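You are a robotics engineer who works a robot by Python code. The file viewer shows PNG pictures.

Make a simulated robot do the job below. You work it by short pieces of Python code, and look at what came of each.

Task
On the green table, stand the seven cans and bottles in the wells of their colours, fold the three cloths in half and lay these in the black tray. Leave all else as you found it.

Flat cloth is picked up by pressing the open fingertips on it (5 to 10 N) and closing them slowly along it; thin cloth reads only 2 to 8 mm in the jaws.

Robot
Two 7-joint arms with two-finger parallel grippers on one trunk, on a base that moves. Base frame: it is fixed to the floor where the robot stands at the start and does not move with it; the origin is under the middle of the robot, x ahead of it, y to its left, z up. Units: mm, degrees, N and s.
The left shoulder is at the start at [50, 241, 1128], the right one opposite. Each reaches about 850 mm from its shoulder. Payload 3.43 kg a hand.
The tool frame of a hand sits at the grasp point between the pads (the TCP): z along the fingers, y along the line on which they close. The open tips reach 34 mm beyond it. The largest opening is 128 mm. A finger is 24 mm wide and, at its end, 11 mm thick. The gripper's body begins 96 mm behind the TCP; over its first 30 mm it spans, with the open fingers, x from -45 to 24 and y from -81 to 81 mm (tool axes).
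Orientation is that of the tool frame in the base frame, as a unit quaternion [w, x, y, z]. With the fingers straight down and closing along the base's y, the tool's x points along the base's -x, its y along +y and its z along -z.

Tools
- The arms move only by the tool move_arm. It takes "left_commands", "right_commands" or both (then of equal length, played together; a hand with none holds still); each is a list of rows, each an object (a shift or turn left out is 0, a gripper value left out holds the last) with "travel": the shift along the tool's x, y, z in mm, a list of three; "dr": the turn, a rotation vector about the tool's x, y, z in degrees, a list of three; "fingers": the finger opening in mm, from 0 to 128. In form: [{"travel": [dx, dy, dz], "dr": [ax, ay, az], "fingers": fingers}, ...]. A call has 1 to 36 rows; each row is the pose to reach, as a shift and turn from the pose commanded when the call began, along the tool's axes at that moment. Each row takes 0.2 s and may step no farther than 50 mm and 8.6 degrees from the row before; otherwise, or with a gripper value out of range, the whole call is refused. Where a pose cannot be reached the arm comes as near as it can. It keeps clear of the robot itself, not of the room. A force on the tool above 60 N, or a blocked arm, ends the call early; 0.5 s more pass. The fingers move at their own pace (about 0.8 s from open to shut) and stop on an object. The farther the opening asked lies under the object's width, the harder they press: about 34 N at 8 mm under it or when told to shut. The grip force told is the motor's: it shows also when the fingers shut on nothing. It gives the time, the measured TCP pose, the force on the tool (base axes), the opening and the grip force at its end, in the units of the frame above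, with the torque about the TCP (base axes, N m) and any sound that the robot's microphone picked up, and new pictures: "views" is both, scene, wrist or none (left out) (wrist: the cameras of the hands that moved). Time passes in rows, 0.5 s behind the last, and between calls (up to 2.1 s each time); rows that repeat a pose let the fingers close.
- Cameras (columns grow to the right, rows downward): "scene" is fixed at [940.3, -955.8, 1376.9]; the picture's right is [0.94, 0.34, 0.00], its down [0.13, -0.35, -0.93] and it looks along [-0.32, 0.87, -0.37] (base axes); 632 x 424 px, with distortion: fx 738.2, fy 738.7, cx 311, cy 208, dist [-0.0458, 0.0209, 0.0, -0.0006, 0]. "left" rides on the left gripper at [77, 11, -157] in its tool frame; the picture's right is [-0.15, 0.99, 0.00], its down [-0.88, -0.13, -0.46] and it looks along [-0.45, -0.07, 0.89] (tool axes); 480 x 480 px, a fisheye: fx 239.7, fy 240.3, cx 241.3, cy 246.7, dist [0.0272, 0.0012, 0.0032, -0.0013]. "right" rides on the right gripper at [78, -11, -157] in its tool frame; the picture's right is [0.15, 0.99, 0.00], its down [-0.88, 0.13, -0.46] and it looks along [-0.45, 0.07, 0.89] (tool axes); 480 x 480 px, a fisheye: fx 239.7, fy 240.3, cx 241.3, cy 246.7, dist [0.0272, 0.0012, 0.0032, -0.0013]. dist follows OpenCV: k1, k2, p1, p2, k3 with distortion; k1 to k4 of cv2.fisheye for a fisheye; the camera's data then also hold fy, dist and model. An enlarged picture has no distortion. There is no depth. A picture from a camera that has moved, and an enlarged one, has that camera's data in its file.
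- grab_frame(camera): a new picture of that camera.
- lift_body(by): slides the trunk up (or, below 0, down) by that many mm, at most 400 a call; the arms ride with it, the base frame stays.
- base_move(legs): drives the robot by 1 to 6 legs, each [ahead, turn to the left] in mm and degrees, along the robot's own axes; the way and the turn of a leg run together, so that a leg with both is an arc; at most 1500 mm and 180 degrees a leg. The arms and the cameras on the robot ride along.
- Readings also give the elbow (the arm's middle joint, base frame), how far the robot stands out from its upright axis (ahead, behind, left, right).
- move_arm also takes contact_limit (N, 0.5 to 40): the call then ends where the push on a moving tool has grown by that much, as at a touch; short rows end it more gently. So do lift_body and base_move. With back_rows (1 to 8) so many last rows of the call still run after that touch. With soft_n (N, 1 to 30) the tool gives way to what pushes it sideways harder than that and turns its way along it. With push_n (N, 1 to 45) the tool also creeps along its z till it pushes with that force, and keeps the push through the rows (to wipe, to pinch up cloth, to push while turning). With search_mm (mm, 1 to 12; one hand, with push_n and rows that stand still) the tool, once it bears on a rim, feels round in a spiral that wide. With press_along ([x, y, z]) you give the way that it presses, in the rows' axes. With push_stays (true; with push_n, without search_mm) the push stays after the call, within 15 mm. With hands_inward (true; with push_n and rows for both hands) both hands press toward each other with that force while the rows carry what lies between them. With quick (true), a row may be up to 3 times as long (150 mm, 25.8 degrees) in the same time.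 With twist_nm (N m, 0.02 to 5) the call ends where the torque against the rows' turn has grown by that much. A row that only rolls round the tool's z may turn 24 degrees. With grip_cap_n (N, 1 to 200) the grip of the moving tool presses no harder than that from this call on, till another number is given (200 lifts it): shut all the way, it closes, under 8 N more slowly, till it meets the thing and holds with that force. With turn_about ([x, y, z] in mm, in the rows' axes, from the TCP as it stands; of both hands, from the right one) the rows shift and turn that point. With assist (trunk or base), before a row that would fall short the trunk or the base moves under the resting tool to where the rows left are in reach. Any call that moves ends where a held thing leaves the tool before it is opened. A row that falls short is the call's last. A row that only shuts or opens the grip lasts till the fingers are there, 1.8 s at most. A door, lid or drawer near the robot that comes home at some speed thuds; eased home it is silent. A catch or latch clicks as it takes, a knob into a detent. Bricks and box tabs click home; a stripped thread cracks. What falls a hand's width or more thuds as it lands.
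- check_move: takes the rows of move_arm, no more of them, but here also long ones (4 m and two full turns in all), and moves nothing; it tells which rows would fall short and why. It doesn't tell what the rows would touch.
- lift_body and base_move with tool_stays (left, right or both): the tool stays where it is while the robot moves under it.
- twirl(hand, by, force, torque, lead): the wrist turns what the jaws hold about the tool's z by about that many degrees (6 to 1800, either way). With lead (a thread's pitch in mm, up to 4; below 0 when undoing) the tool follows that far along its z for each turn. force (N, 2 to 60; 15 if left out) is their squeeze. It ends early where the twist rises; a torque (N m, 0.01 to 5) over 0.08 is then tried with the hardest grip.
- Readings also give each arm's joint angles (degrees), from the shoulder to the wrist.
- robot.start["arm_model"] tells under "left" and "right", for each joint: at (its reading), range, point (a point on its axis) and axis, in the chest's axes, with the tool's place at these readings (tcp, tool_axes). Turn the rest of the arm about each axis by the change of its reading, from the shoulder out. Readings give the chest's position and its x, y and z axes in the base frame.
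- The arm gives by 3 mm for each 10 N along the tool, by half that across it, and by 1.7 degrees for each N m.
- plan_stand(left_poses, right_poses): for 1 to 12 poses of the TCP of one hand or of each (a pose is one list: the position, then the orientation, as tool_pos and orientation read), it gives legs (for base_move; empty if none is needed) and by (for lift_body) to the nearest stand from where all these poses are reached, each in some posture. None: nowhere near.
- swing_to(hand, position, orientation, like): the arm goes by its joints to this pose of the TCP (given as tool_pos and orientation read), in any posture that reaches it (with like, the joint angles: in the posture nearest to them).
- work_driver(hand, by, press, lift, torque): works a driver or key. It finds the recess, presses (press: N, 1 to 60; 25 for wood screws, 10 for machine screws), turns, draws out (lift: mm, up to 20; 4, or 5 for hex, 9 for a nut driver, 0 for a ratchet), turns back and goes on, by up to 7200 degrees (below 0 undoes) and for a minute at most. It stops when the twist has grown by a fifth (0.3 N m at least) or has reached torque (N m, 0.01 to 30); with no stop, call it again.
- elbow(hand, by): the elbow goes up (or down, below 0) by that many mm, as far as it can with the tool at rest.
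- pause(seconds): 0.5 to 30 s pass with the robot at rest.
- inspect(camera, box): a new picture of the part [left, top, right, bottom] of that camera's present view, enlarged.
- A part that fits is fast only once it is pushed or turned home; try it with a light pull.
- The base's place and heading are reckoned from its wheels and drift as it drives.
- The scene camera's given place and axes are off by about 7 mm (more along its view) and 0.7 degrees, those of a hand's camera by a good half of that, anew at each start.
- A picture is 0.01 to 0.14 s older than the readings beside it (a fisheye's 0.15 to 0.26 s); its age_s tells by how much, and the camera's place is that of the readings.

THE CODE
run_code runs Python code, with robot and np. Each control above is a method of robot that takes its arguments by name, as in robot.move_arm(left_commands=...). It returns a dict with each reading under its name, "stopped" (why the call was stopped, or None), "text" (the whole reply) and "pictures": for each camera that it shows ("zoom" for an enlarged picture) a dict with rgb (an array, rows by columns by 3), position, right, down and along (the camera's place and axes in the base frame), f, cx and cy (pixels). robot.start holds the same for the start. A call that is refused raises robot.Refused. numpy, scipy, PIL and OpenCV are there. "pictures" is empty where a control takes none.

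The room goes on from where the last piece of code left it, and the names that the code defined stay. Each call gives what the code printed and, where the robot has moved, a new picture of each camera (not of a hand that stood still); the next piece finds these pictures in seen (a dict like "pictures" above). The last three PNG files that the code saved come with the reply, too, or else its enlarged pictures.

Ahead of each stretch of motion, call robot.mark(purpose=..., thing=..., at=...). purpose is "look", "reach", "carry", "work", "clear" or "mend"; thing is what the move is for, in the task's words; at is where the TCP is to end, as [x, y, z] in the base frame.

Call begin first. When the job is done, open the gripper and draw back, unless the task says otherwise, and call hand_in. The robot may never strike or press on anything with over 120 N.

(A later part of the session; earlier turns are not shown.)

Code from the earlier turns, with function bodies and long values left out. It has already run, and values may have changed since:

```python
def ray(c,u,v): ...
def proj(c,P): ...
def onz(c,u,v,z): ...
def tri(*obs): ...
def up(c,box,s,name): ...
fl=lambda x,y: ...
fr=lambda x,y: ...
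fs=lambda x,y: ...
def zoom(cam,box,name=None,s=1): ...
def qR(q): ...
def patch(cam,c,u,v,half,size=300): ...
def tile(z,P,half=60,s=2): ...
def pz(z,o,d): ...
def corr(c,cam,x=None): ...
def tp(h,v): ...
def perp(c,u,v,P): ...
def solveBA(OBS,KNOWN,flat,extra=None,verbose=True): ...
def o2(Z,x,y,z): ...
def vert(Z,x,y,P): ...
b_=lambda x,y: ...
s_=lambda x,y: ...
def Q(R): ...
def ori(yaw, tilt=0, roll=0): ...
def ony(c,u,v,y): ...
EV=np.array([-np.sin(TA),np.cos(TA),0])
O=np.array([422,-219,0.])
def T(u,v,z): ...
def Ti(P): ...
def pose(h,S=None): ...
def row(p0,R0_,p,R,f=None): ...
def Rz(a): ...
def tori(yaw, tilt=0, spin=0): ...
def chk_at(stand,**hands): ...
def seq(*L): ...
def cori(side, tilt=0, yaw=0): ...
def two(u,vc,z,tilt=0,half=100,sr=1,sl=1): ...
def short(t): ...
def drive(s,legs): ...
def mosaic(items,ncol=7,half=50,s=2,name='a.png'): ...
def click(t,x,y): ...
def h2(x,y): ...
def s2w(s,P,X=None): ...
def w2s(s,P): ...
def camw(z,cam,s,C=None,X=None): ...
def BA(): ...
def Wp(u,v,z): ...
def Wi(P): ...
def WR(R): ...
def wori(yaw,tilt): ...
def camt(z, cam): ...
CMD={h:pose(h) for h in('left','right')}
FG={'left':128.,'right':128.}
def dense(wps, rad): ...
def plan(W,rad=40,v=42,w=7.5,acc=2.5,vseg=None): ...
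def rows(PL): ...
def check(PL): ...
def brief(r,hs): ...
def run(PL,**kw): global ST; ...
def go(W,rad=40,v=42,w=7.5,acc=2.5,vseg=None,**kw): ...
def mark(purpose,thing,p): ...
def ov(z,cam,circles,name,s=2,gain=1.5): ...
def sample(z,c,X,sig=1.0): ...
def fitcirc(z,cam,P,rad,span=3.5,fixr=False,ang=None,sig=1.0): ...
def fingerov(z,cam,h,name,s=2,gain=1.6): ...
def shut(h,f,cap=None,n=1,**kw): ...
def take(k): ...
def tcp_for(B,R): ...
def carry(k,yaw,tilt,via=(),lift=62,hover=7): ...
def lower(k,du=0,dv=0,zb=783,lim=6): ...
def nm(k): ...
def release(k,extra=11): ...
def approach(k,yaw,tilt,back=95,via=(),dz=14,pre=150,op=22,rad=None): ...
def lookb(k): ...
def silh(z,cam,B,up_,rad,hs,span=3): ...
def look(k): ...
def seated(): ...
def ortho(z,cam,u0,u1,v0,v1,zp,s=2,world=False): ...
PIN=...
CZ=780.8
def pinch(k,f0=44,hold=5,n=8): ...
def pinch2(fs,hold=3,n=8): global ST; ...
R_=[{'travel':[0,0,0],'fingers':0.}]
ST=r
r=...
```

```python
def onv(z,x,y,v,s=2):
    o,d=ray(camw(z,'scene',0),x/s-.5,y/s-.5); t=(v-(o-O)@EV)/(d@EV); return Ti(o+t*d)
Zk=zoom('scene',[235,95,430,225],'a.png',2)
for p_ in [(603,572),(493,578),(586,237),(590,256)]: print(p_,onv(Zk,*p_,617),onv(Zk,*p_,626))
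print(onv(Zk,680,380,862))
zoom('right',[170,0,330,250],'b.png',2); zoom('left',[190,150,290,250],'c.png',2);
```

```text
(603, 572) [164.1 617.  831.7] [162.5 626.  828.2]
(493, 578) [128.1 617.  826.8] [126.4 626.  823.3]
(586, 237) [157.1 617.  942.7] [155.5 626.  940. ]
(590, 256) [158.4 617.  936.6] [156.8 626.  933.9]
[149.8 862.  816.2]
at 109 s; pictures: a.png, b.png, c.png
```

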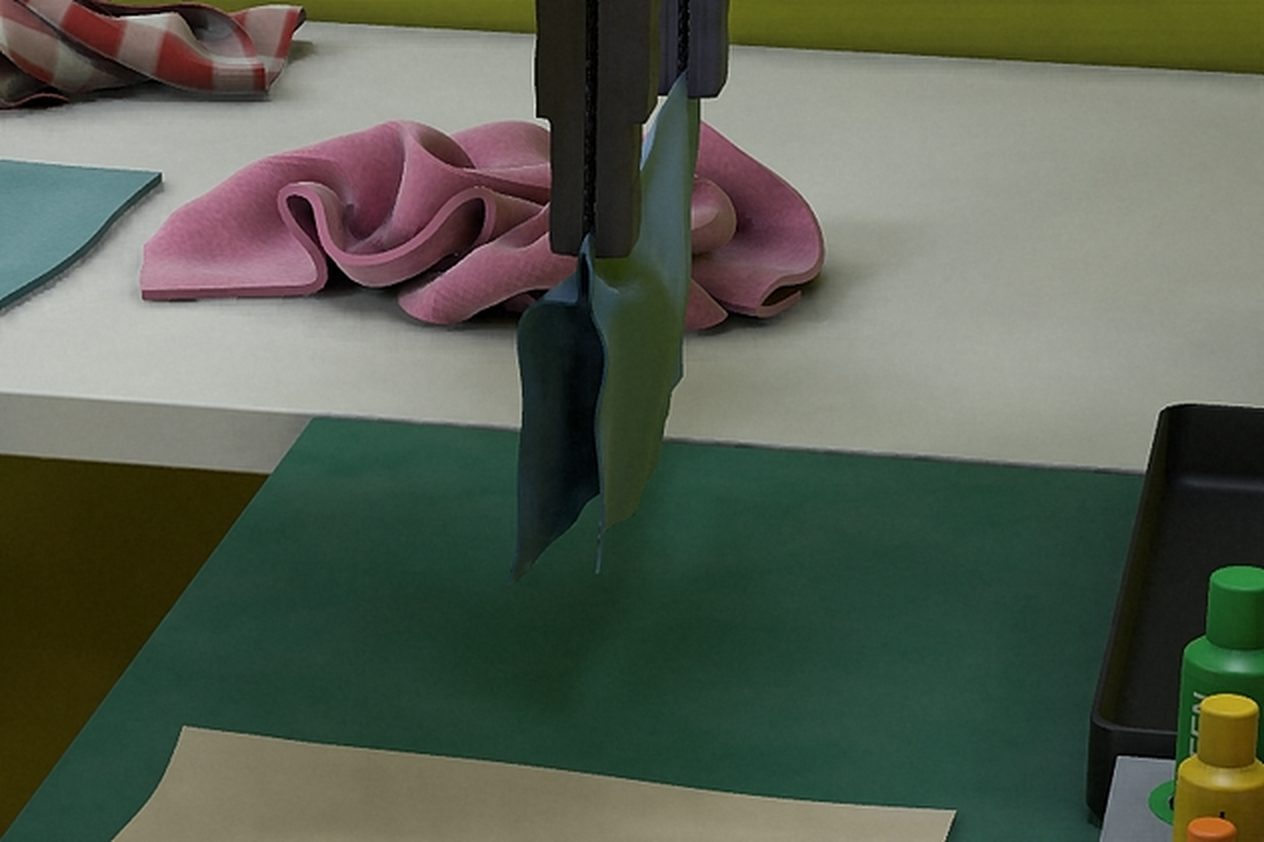

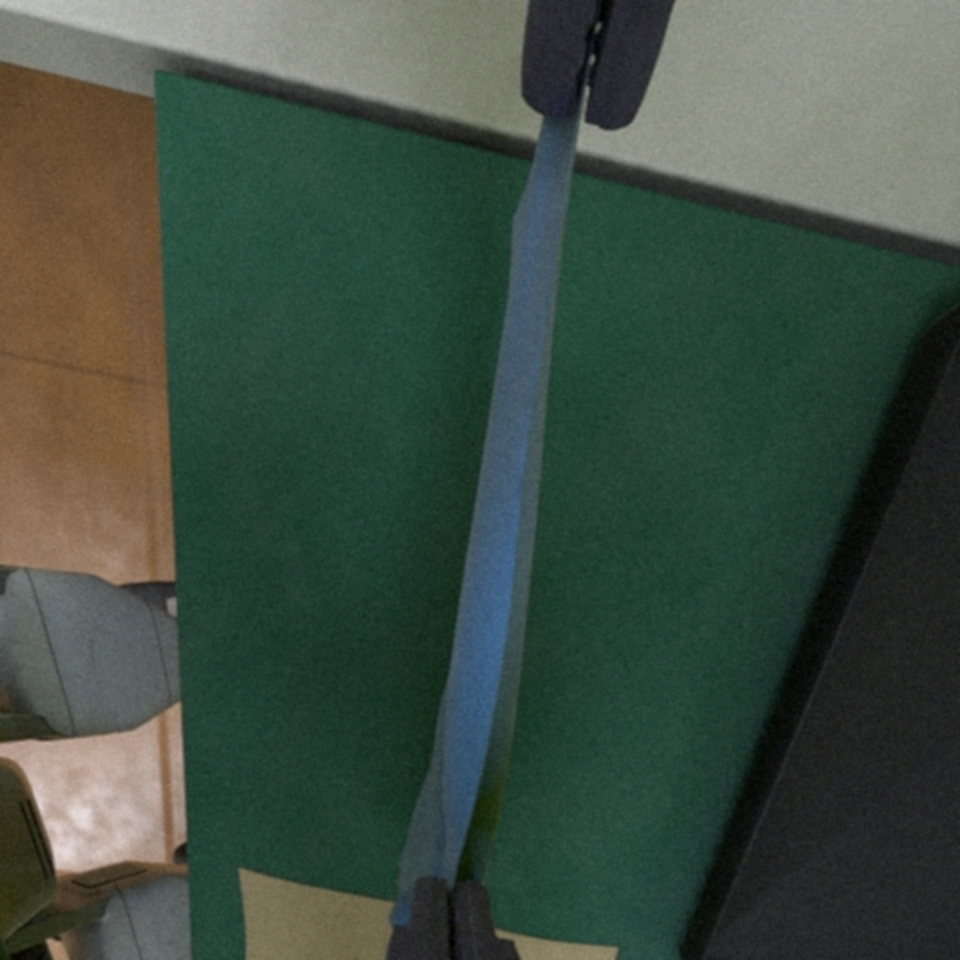

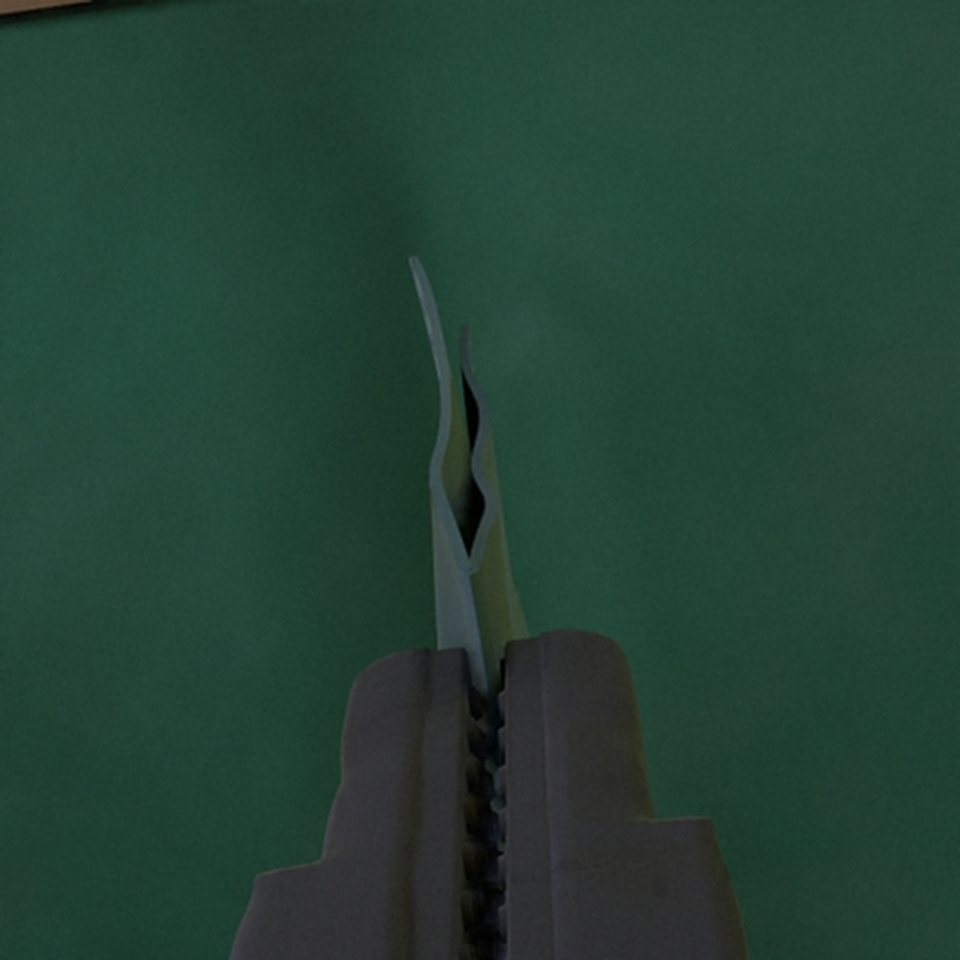

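```python
SEP=199.5
def both(u,vc,z,tilt=0,yaw=0,f=None):
    R=WR(cori(1,tilt,yaw)); out={}
    for h,s in(('left',1),('right',-1)):
        a=np.radians(yaw); tip=Wp(u-s*SEP/2*np.sin(a),vc+s*SEP/2*np.cos(a),z); out[h]=(tip-34*R[:,2],R,f)
    return out
def path(*L): return {h:[x[h] for x in L] for h in('left','right')}
W_=path(both(300,727,950,14),both(440,724,950,28),both(504,724,915,32))
mark('carry','blue cloth',both(375,724,792,25)['right'][0])
print(check(plan(path(both(300,727,950,14),both(440,724,950,28),both(504,724,915,32),both(375,724,792,25)),v=30)))
r=go(W_,rad=60,vseg=[32,32,20],acc=3)
zoom('scene',[375,110,540,220],'a.png',2);
```

```text
every row is in reach
t 112.2 stopped None chest z 1129.3 
left tab [486.2 824.8 939.1] err [ 0.   1.  -4.7] [ 0.2   0.2  -0.27] F [0.4, -2.2, 0.7] gap 2.2 grip 34.0 j [89.1, 24.9, -86.0, 62.3, 71.8, -65.0, -59.2]
right tab [486.4 624.4 939.3] err [ 0.4  0.2 -4.5] [ 0.21  0.13 -0.03] F [-1.5, -0.7, 1.2] gap 2.2 grip 33.8 j [93.3, 2.9, -94.0, 56.3, -114.3, 74.9, -22.7]
  > left joints allow a turn about the tool's z of: [110.0, -240.0]
  > right joints allow a turn about the tool's z of: [210.0, -150.0]
at 112 s; pictures: scene, right, left, a.png
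```

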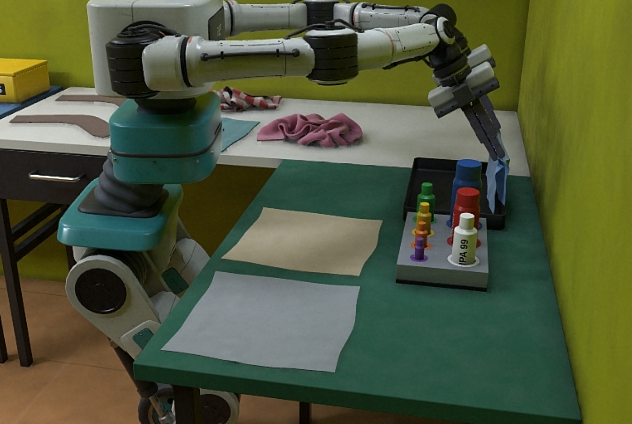

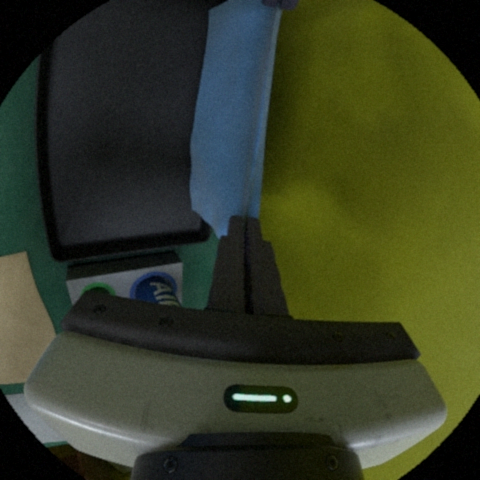

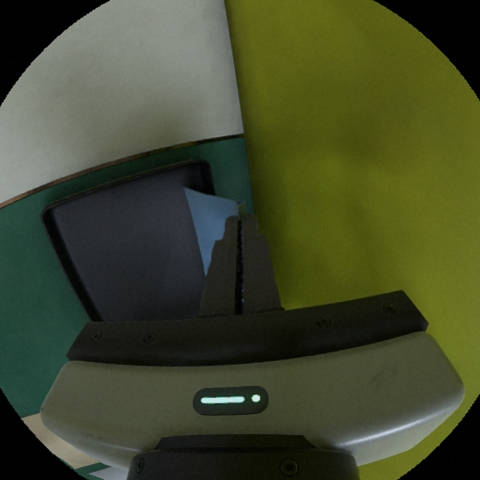

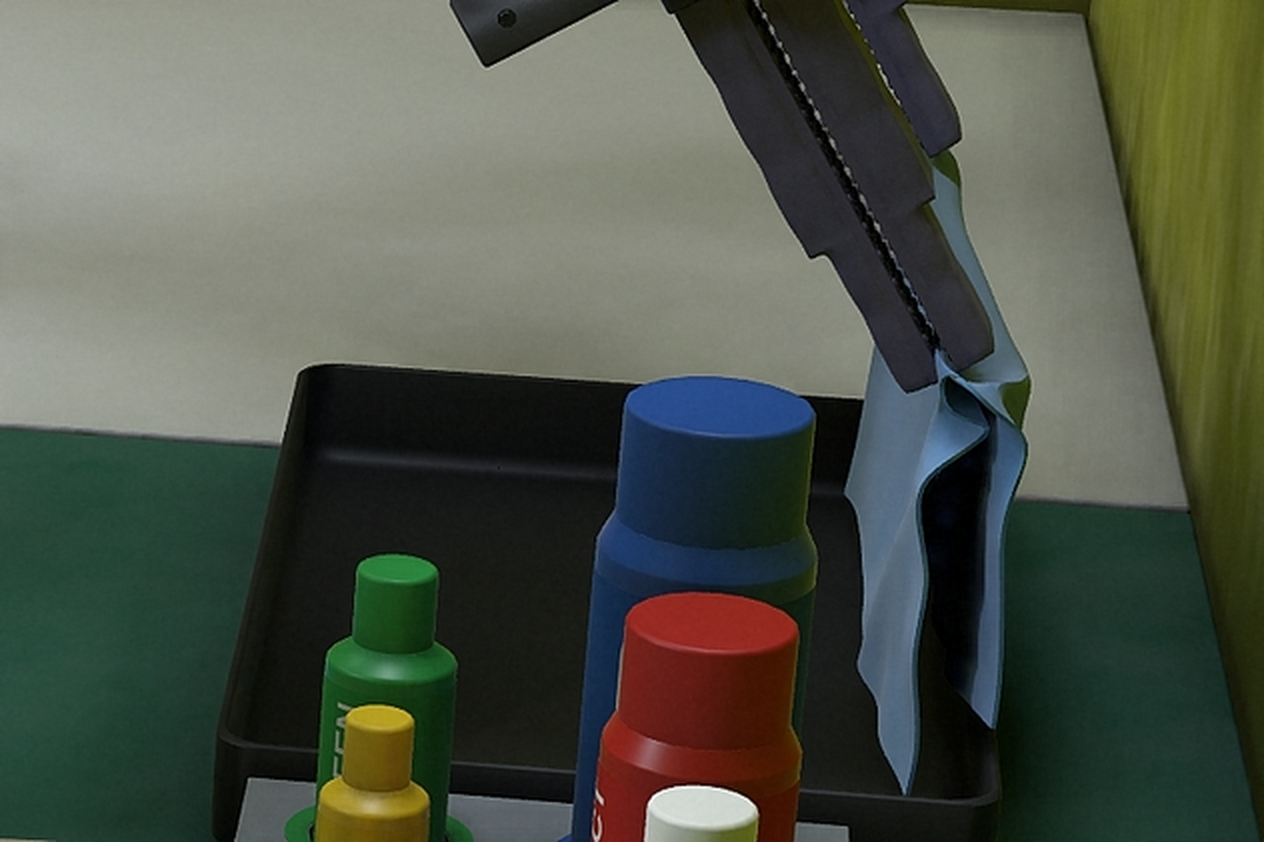

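```python
for h in('left','right'): CMD[h]=pose(h)
Zk=zoom('scene',[375,110,540,220])
print(onv(Zk,905,795,605),onv(Zk,993,728,605),onv(Zk,846,497,848))
r=go(path(both(499,724,897,32),both(468,724,882,31),both(398,724,812,26),both(373,724,794,23)),rad=15,vseg=[12,16,18,14],acc=2)
zoom('scene',[375,130,540,240],'a.png',2);
```

```text
[503.  605.  797.3] [523.3 605.  818.1] [492.9 848.  793.6]
t 116.6 stopped None chest z 1129.4 
left tab [359.6 824.5 825. ] err [-0.2  0.8 -0.3] [ 0.11 -0.19  0.06] F [0.8, -1.7, 0.5] gap 2.2 grip 33.5 j [80.0, 40.0, -91.3, 90.7, 65.8, -65.6, -44.1]
right tab [359.8 624.3 825.7] err [0.1 0.1 0.4] [-0.05 -0.2   0.06] F [0.5, -0.6, 1.8] gap 2.2 grip 33.9 j [84.6, 8.5, -98.5, 80.9, -117.3, 78.3, -2.4]
  > left joints allow a turn about the tool's z of: [130.0, -280.0]
  > right joints allow a turn about the tool's z of: [200.0, -170.0]
at 117 s; pictures: scene, right, left, a.png
```

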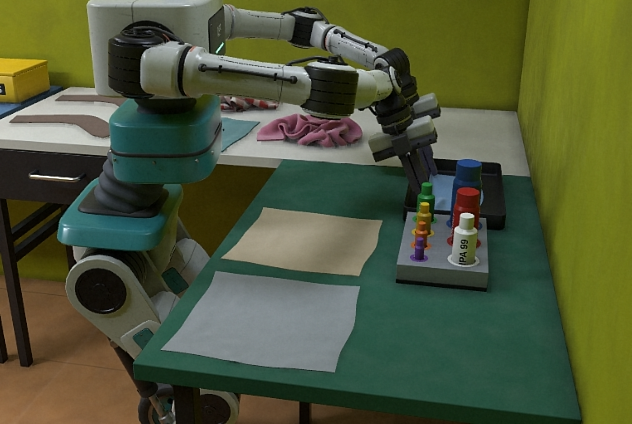

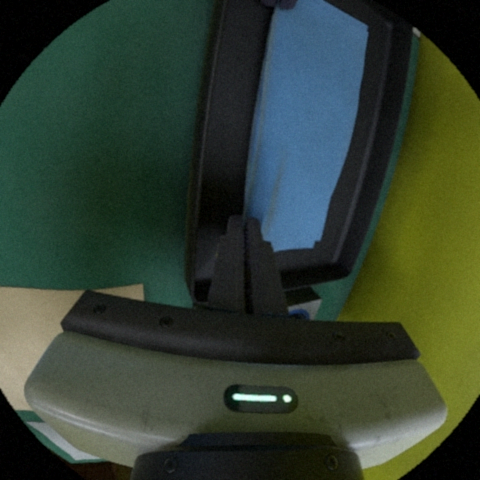

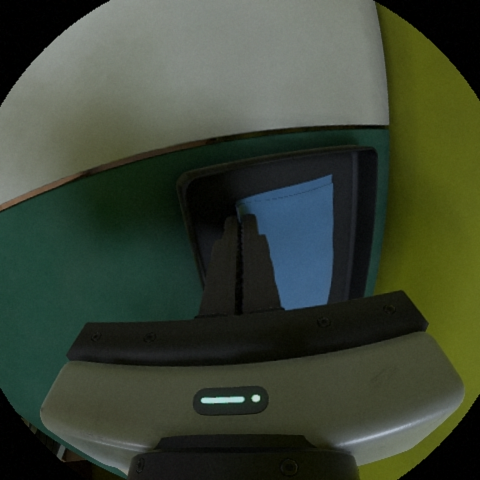

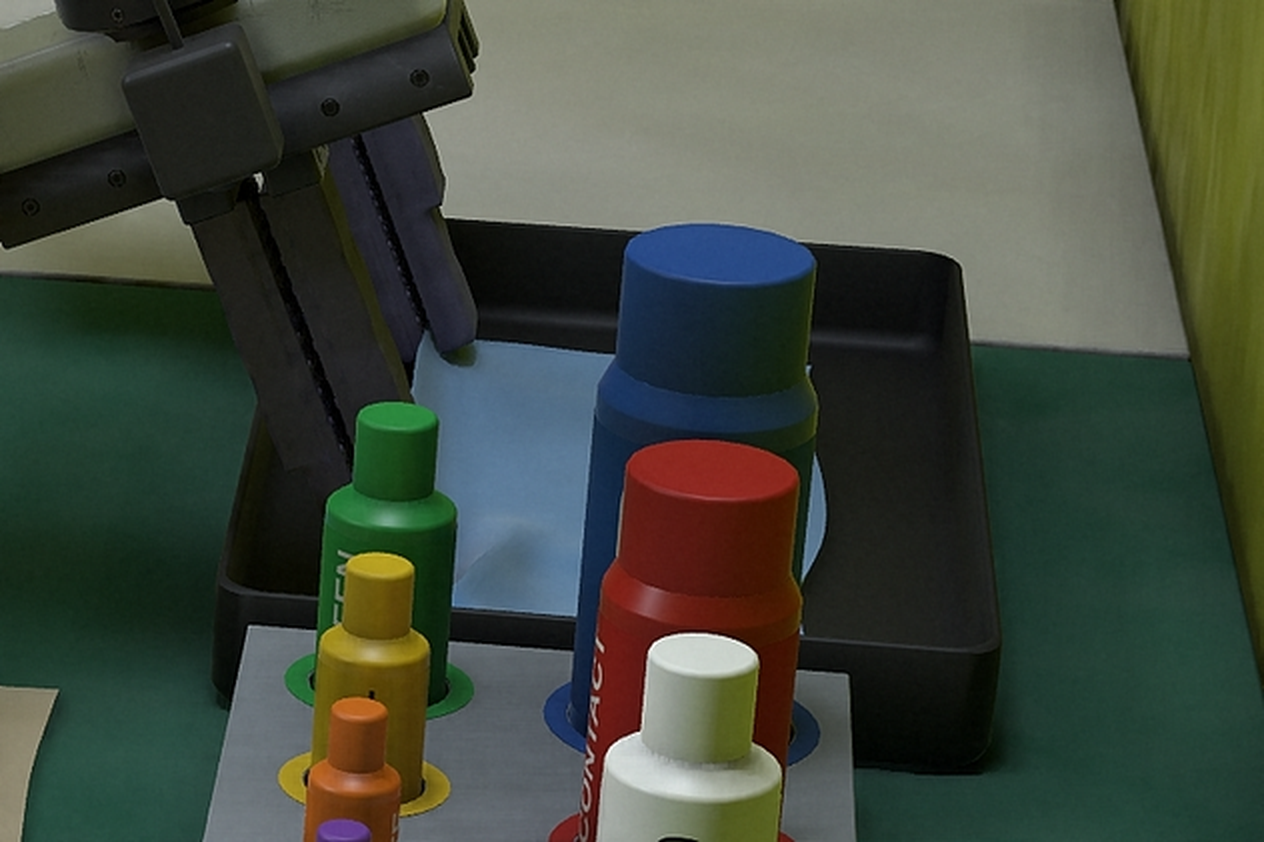

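```python
def letgo(k,f=18):
    mark('clear',k+' cloth',CMD['right'][0]-50*CMD['right'][1][:,2])
    return run({h:[(CMD[h][0],CMD[h][1],float(f))] for h in('left','right')})
r=letgo('blue')
W_={h:[(CMD[h][0]-55*CMD[h][1][:,2]+[0,0,8],CMD[h][1],20)] for h in('left','right')}
mid=both(300,680,880,14,-0.5,30)
for h in W_: W_[h].append(mid[h])
r=go(W_,rad=25,vseg=[22,36])
def trayview(zp=786):
    Pr=robot.grab_frame(camera='right')['pictures']['right']; Pl=robot.grab_frame(camera='left')['pictures']['left']
    ims=[]
    for cam,c in(('right',Pr),('left',Pl)):
        q=proj(camt(c,cam),[Wp(u,v,zp) for u in(325,525) for v in(570,880)]); q=np.clip(q,5,475)
        z=zoom(cam,[q[:,0].min(),q[:,1].min(),q[:,0].max(),q[:,1].max()])
        ims.append(ortho(z,cam,315,535,555,895,zp,3).point(lambda v:min(255,v*1.6)))
    ims[0].save('a.png'); ims[1].save('b.png')
trayview()
```

```text
t 117.3 stopped None chest z 1129.4 
left tab [359.6 824.7 824.9] err [-0.3  1.  -0.4] [ 0.09 -0.03  0.1 ] F [0.6, -0.8, 0.5] gap 18.2 grip 0.0 j [80.0, 40.0, -91.3, 90.7, 65.8, -65.6, -44.1]
right tab [359.8 623.9 825.5] err [ 0.2 -0.3  0.2] [-0.05 -0.2   0.06] F [0.5, -1.4, 1.7] gap 18.2 grip 0.0 j [84.5, 8.6, -98.6, 80.9, -117.3, 78.3, -2.4]
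  > left joints allow a turn about the tool's z of: [130.0, -280.0]
  > right joints allow a turn about the tool's z of: [200.0, -170.0]
t 119.5 stopped None chest z 1128.8 
left tab [292.7 780.8 913.1] err [-0.1  1.   0.1] [0.13 0.26 0.07] F [0.4, -0.5, -0.9] gap 29.2 grip 0.0 j [90.2, 39.6, -87.8, 101.9, 79.5, -83.9, -37.8]
right tab [290.8 580.2 913.6] err [-0.1 -0.1  0.6] [ 0.07  0.03 -0.12] F [-0.1, -0.4, 0.8] gap 29.2 grip 0.1 j [91.9, 18.6, -89.7, 98.5, -102.0, 90.7, 0.1]
  > left joints allow a turn about the tool's z of: [130.0, -210.0]
  > right joints allow a turn about the tool's z of: [180.0, -170.0]
at 119 s; pictures: scene, right, left, a.png, b.png
```

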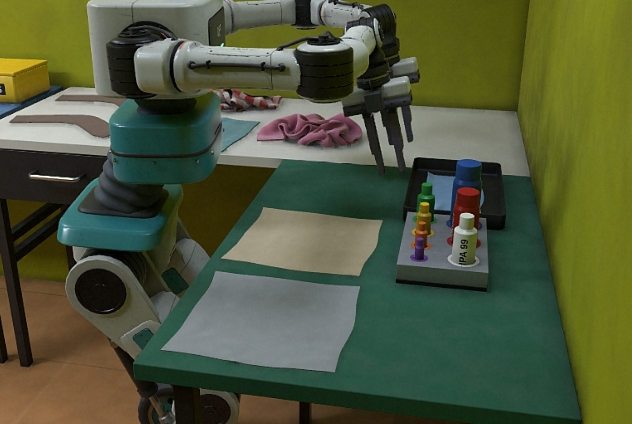

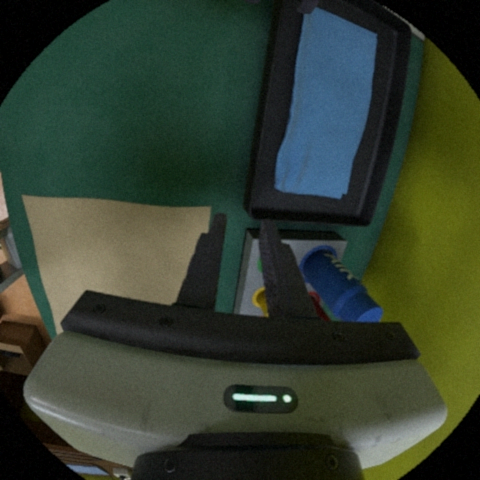

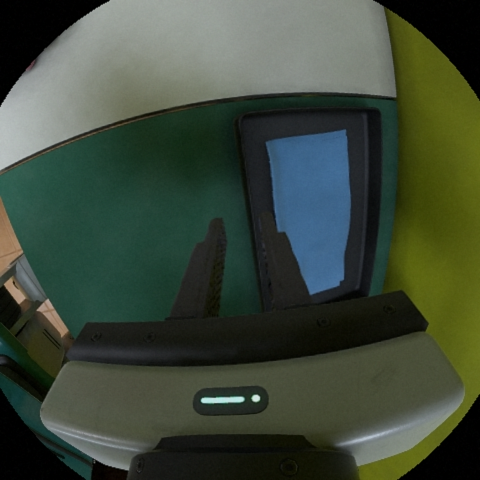

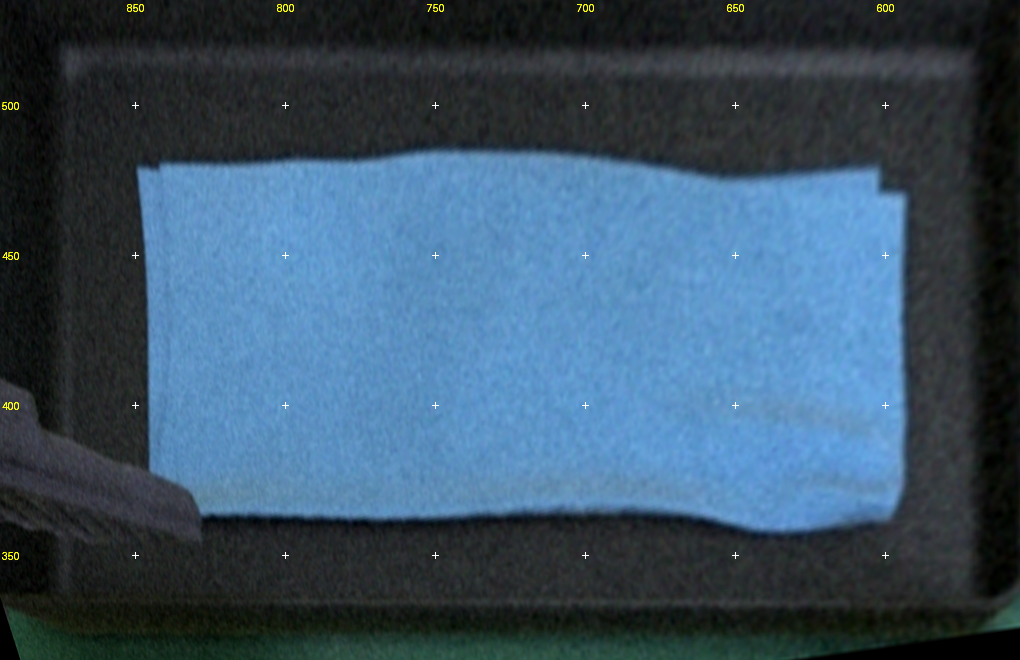

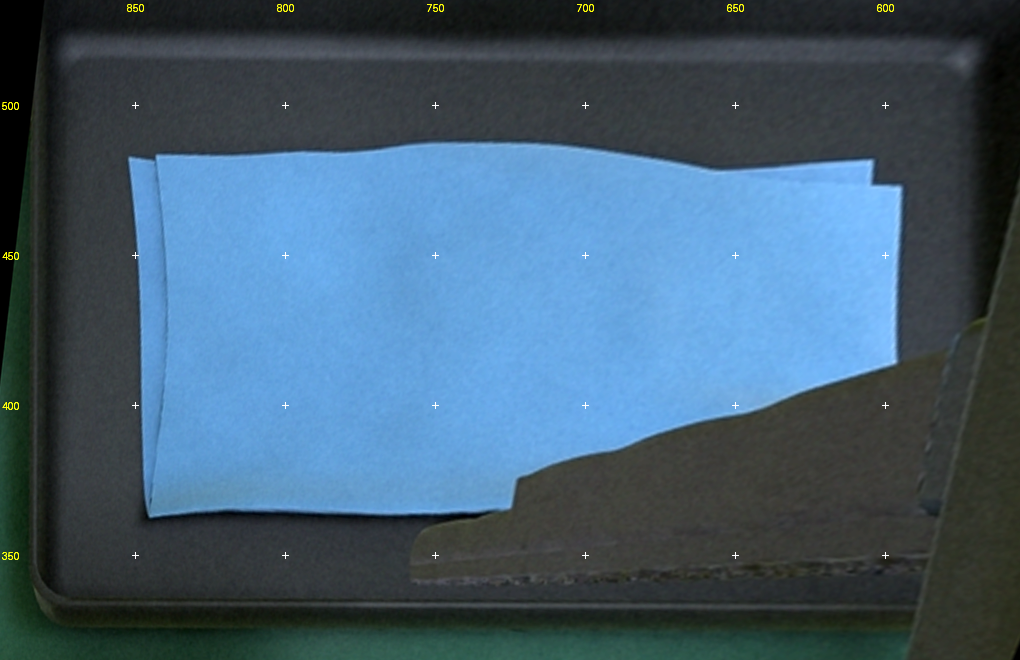

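```python
c=PIN['tan']; RC=WR(cori(1,0,c['yaw']))
mark('reach','tan cloth',Wp(*c['right'],CZ+34))
r=go({h:[(Wp(*c[h],875),RC,44),(Wp(*c[h],CZ+37.5),RC,44)] for h in('left','right')},rad=40,vseg=[42,26])
if r and not r['stopped']:
    print([r[h+'_finger_gap'] for h in('left','right')])
    mark('work','tan cloth',Wp(*c['right'],CZ+34))
    r=pinch2([35,26,17,8,0],hold=4)
    zoom('scene',[210,180,400,290],'a.png',2)
```

```text
t 122.2 stopped None chest z 1129.7 
left tab [159.5 545.9 817.4] err [-0.6  0.8 -0.9] [-0.01  0.16  0.2 ] F [1.1, -0.5, 1.1] gap 44.5 grip 0.1 j [81.3, 4.9, -95.5, 100.6, 80.3, -85.7, -6.7]
right tab [149.2 344.9 818.8] err [-0.2 -0.6  0.5] [ 0.01 -0.16 -0.04] F [1.3, -1.2, 0.2] gap 44.3 grip 0.0 j [79.1, 67.7, -96.2, 137.4, -104.9, 82.2, -6.1]
  > left joints allow a turn about the tool's z of: [160.0, -190.0]
  > right joints allow a turn about the tool's z of: [180.0, -160.0]
[44.5, 44.3]
t 125.8 stopped None chest z 1129.7 
left tab [160.7 545.9 815.4] err [0. 0. 0.] [0. 0. 0.] F [3.9, -1.2, 7.7] gap 2.3 grip 26.0 j [81.0, 5.1, -95.6, 100.6, 79.6, -85.3, -6.6]
right tab [149.4 345.7 814.9] err [0. 0. 0.] [0. 0. 0.] F [-1.4, 1.1, 8.7] gap 2.3 grip 23.5 j [78.3, 67.6, -96.3, 136.9, -105.5, 81.6, -6.4]
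  > left joints allow a turn about the tool's z of: [160.0, -190.0]
  > right joints allow a turn about the tool's z of: [180.0, -160.0]
at 126 s; pictures: scene, right, left, a.png
```

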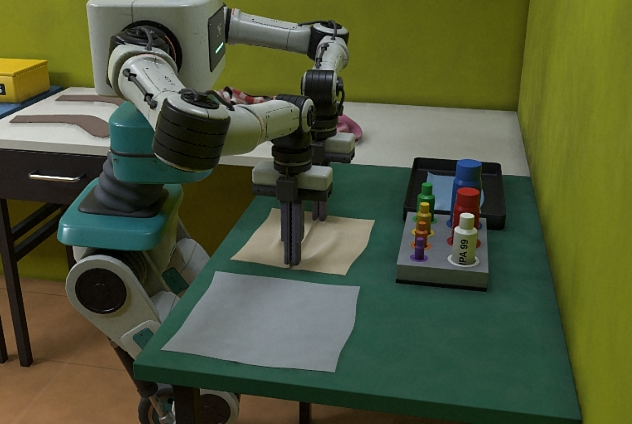

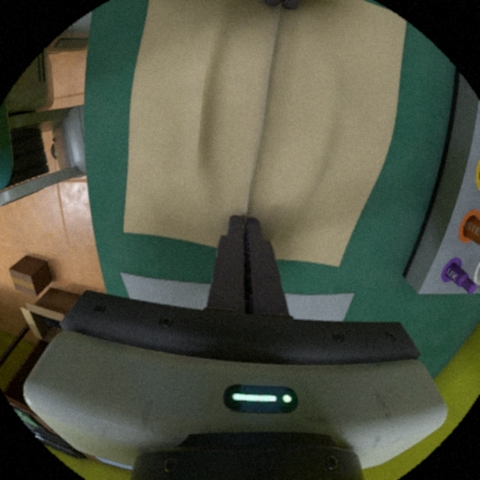

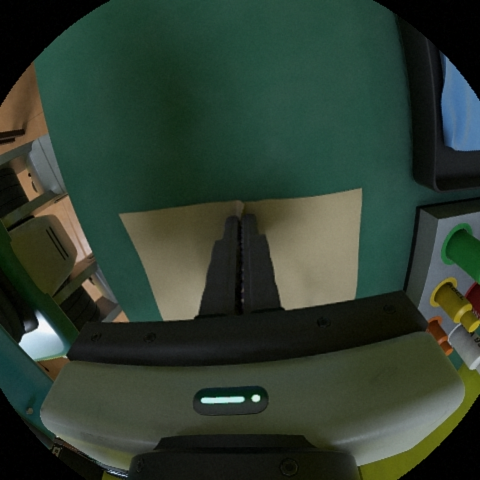

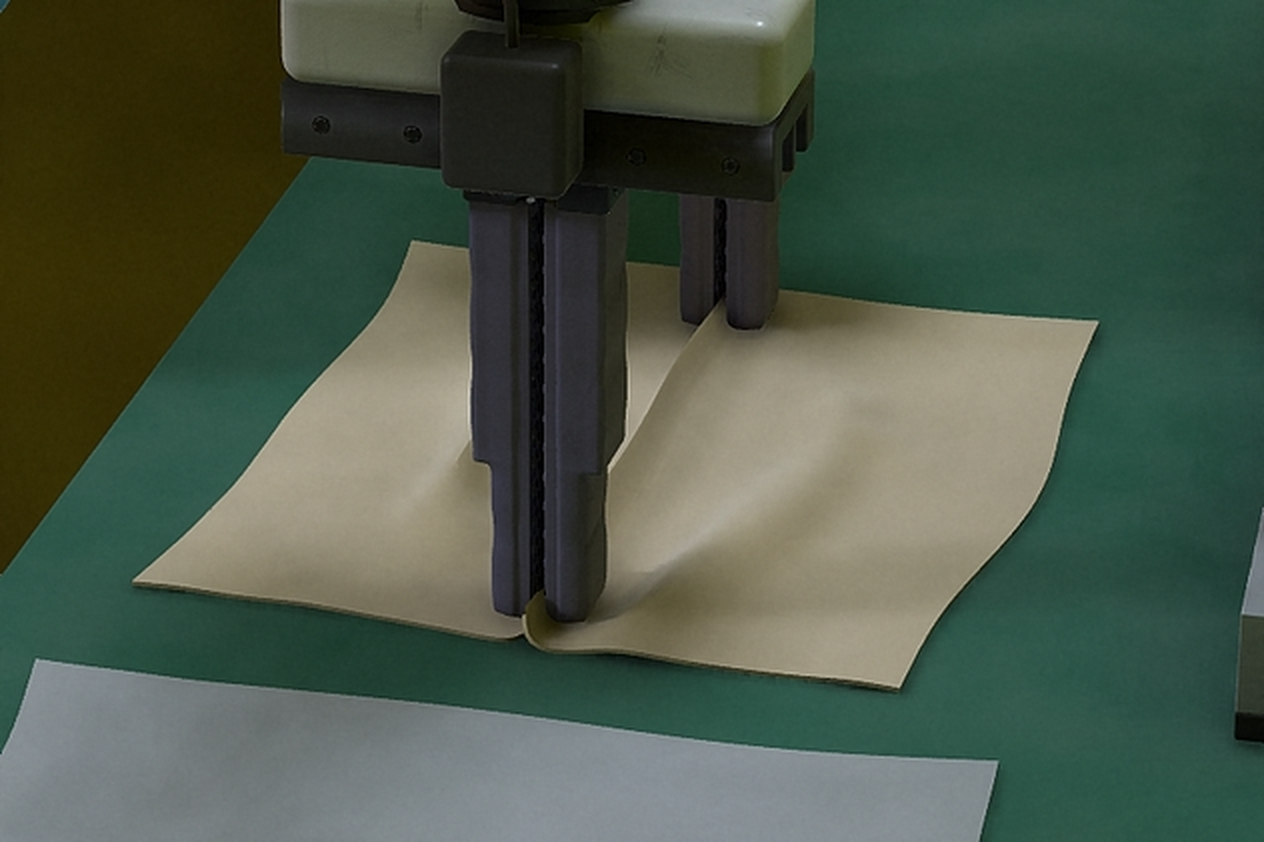

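```python
for h in('left','right'): CMD[h]=(CMD[h][0]-[0,0,2.7],CMD[h][1])
SEP=float(np.linalg.norm((CMD['left'][0]-CMD['right'][0])[:2])); print(SEP)
mark('work','tan cloth',CMD['right'][0]+[0,0,160])
r=go({h:[(CMD[h][0]+[0,0,20],CMD[h][1],0),(CMD[h][0]+[0,0,160],CMD[h][1],0)] for h in('left','right')},vseg=[12,22],rad=0)
ok=r and not r['stopped'] and all(r[h+'_finger_gap']>1.2 for h in('left','right'))
zoom('scene',[210,130,410,280],'b.png',2)
if ok:
    mark('carry','tan cloth',both(385,724,798,24)['right'][0])
    r=go(path(both(245,715,950,10),both(440,724,952,28),both(500,724,918,32)),rad=[90,50],vseg=[34,32,20],acc=3)
    Zk=zoom('scene',[375,110,540,220],'a.png',2)
```

```text
200.5301473594432
t 128.5 stopped None chest z 1129.2 
left tab [160.3 545.5 971.6] err [-0.3 -0.5 -1.1] [0.56 0.11 0.08] F [-0.4, -2.1, -0.8] gap 2.2 grip 26.4 j [95.2, 4.4, -80.6, 100.2, 97.0, -98.7, -6.2]
right tab [149.  346.1 972.6] err [-0.5  0.3  0.4] [-0.07 -0.25  0.08] F [0.1, 0.7, -0.4] gap 2.3 grip 23.8 j [98.8, 67.0, -80.1, 137.1, -74.4, 99.7, -5.3]
  > left joints allow a turn about the tool's z of: [160.0, -180.0]
  > right joints allow a turn about the tool's z of: [180.0, -170.0]
t 133.3 stopped None chest z 1130.6 
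left tab [482.4 822.9 944.5] err [ 0.6 -1.3 -2.3] [0.54 0.05 0.37] F [-0.2, -1.1, -0.6] gap 2.3 grip 26.3 j [86.6, 25.0, -80.1, 63.4, 68.2, -68.4, -60.4]
right tab [481.9 623.1 946.8] err [ 0.  -0.6 -0. ] [-0.28 -0.25  0.01] F [-0.7, -0.6, 1.2] gap 2.3 grip 23.4 j [95.3, 3.4, -96.4, 58.4, -112.4, 74.8, -20.8]
  > left joints allow a turn about the tool's z of: [110.0, -270.0]
  > right joints allow a turn about the tool's z of: [200.0, -150.0]
at 133 s; pictures: scene, right, left, b.png, a.png
```

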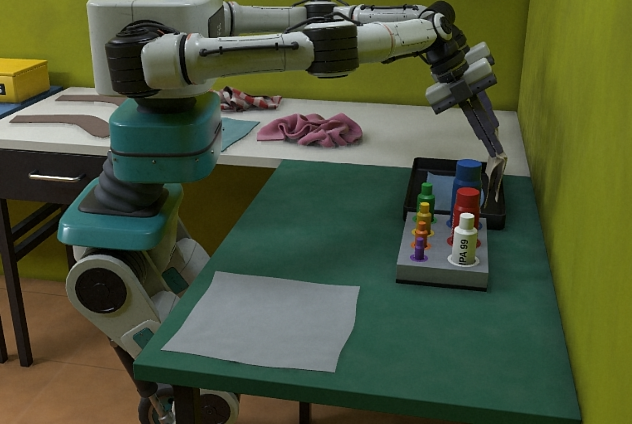

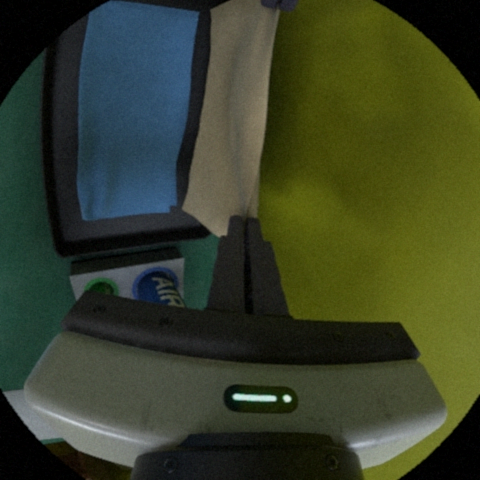

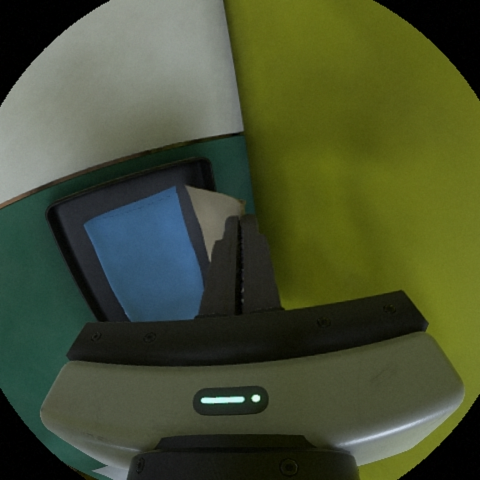

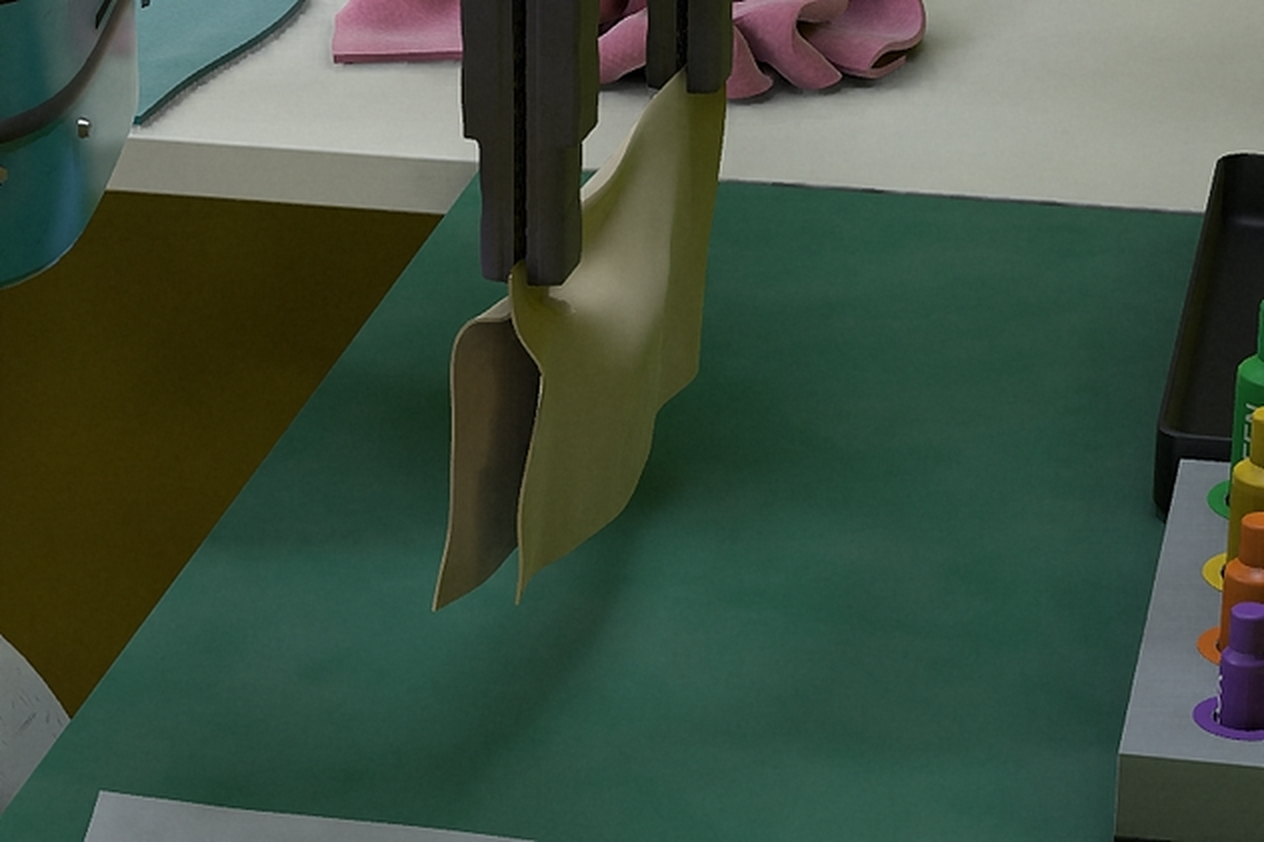

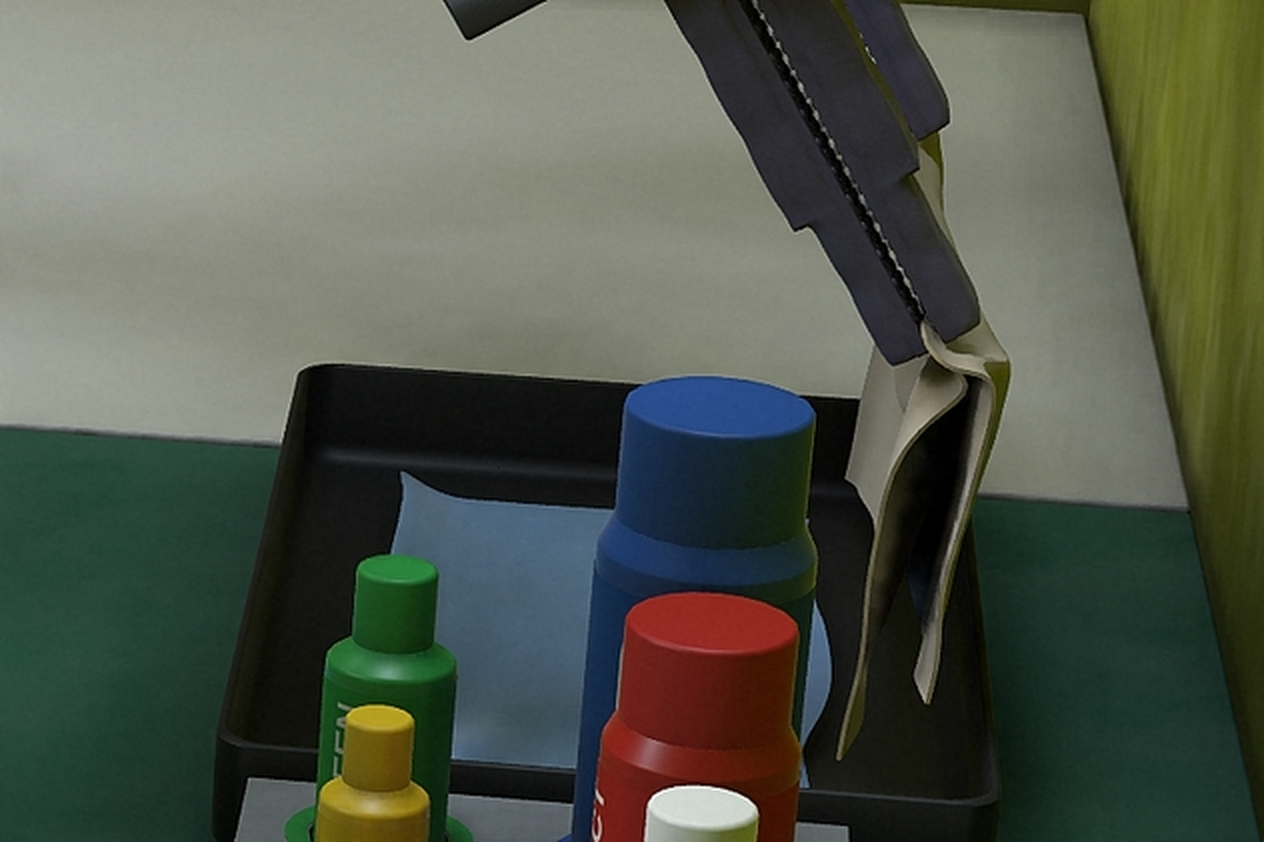

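```python
Zk=zoom('scene',[375,110,540,220],'a.png',2)
print(onv(Zk,840,760,605),onv(Zk,927,703,605),onv(Zk,847,478,848),onv(Zk,402,472,845),onv(Zk,460,498,843))
zoom('right',[60,0,280,240],'b.png',2); zoom('left',[60,150,260,330],'c.png',2);
```

```text
[485.5 605.  805.8] [506.  605.  823.6] [492.6 848.  799.6] [360.1 845.  792.6] [378.2 843.  786.2]
at 135 s; pictures: a.png, b.png, c.png
```

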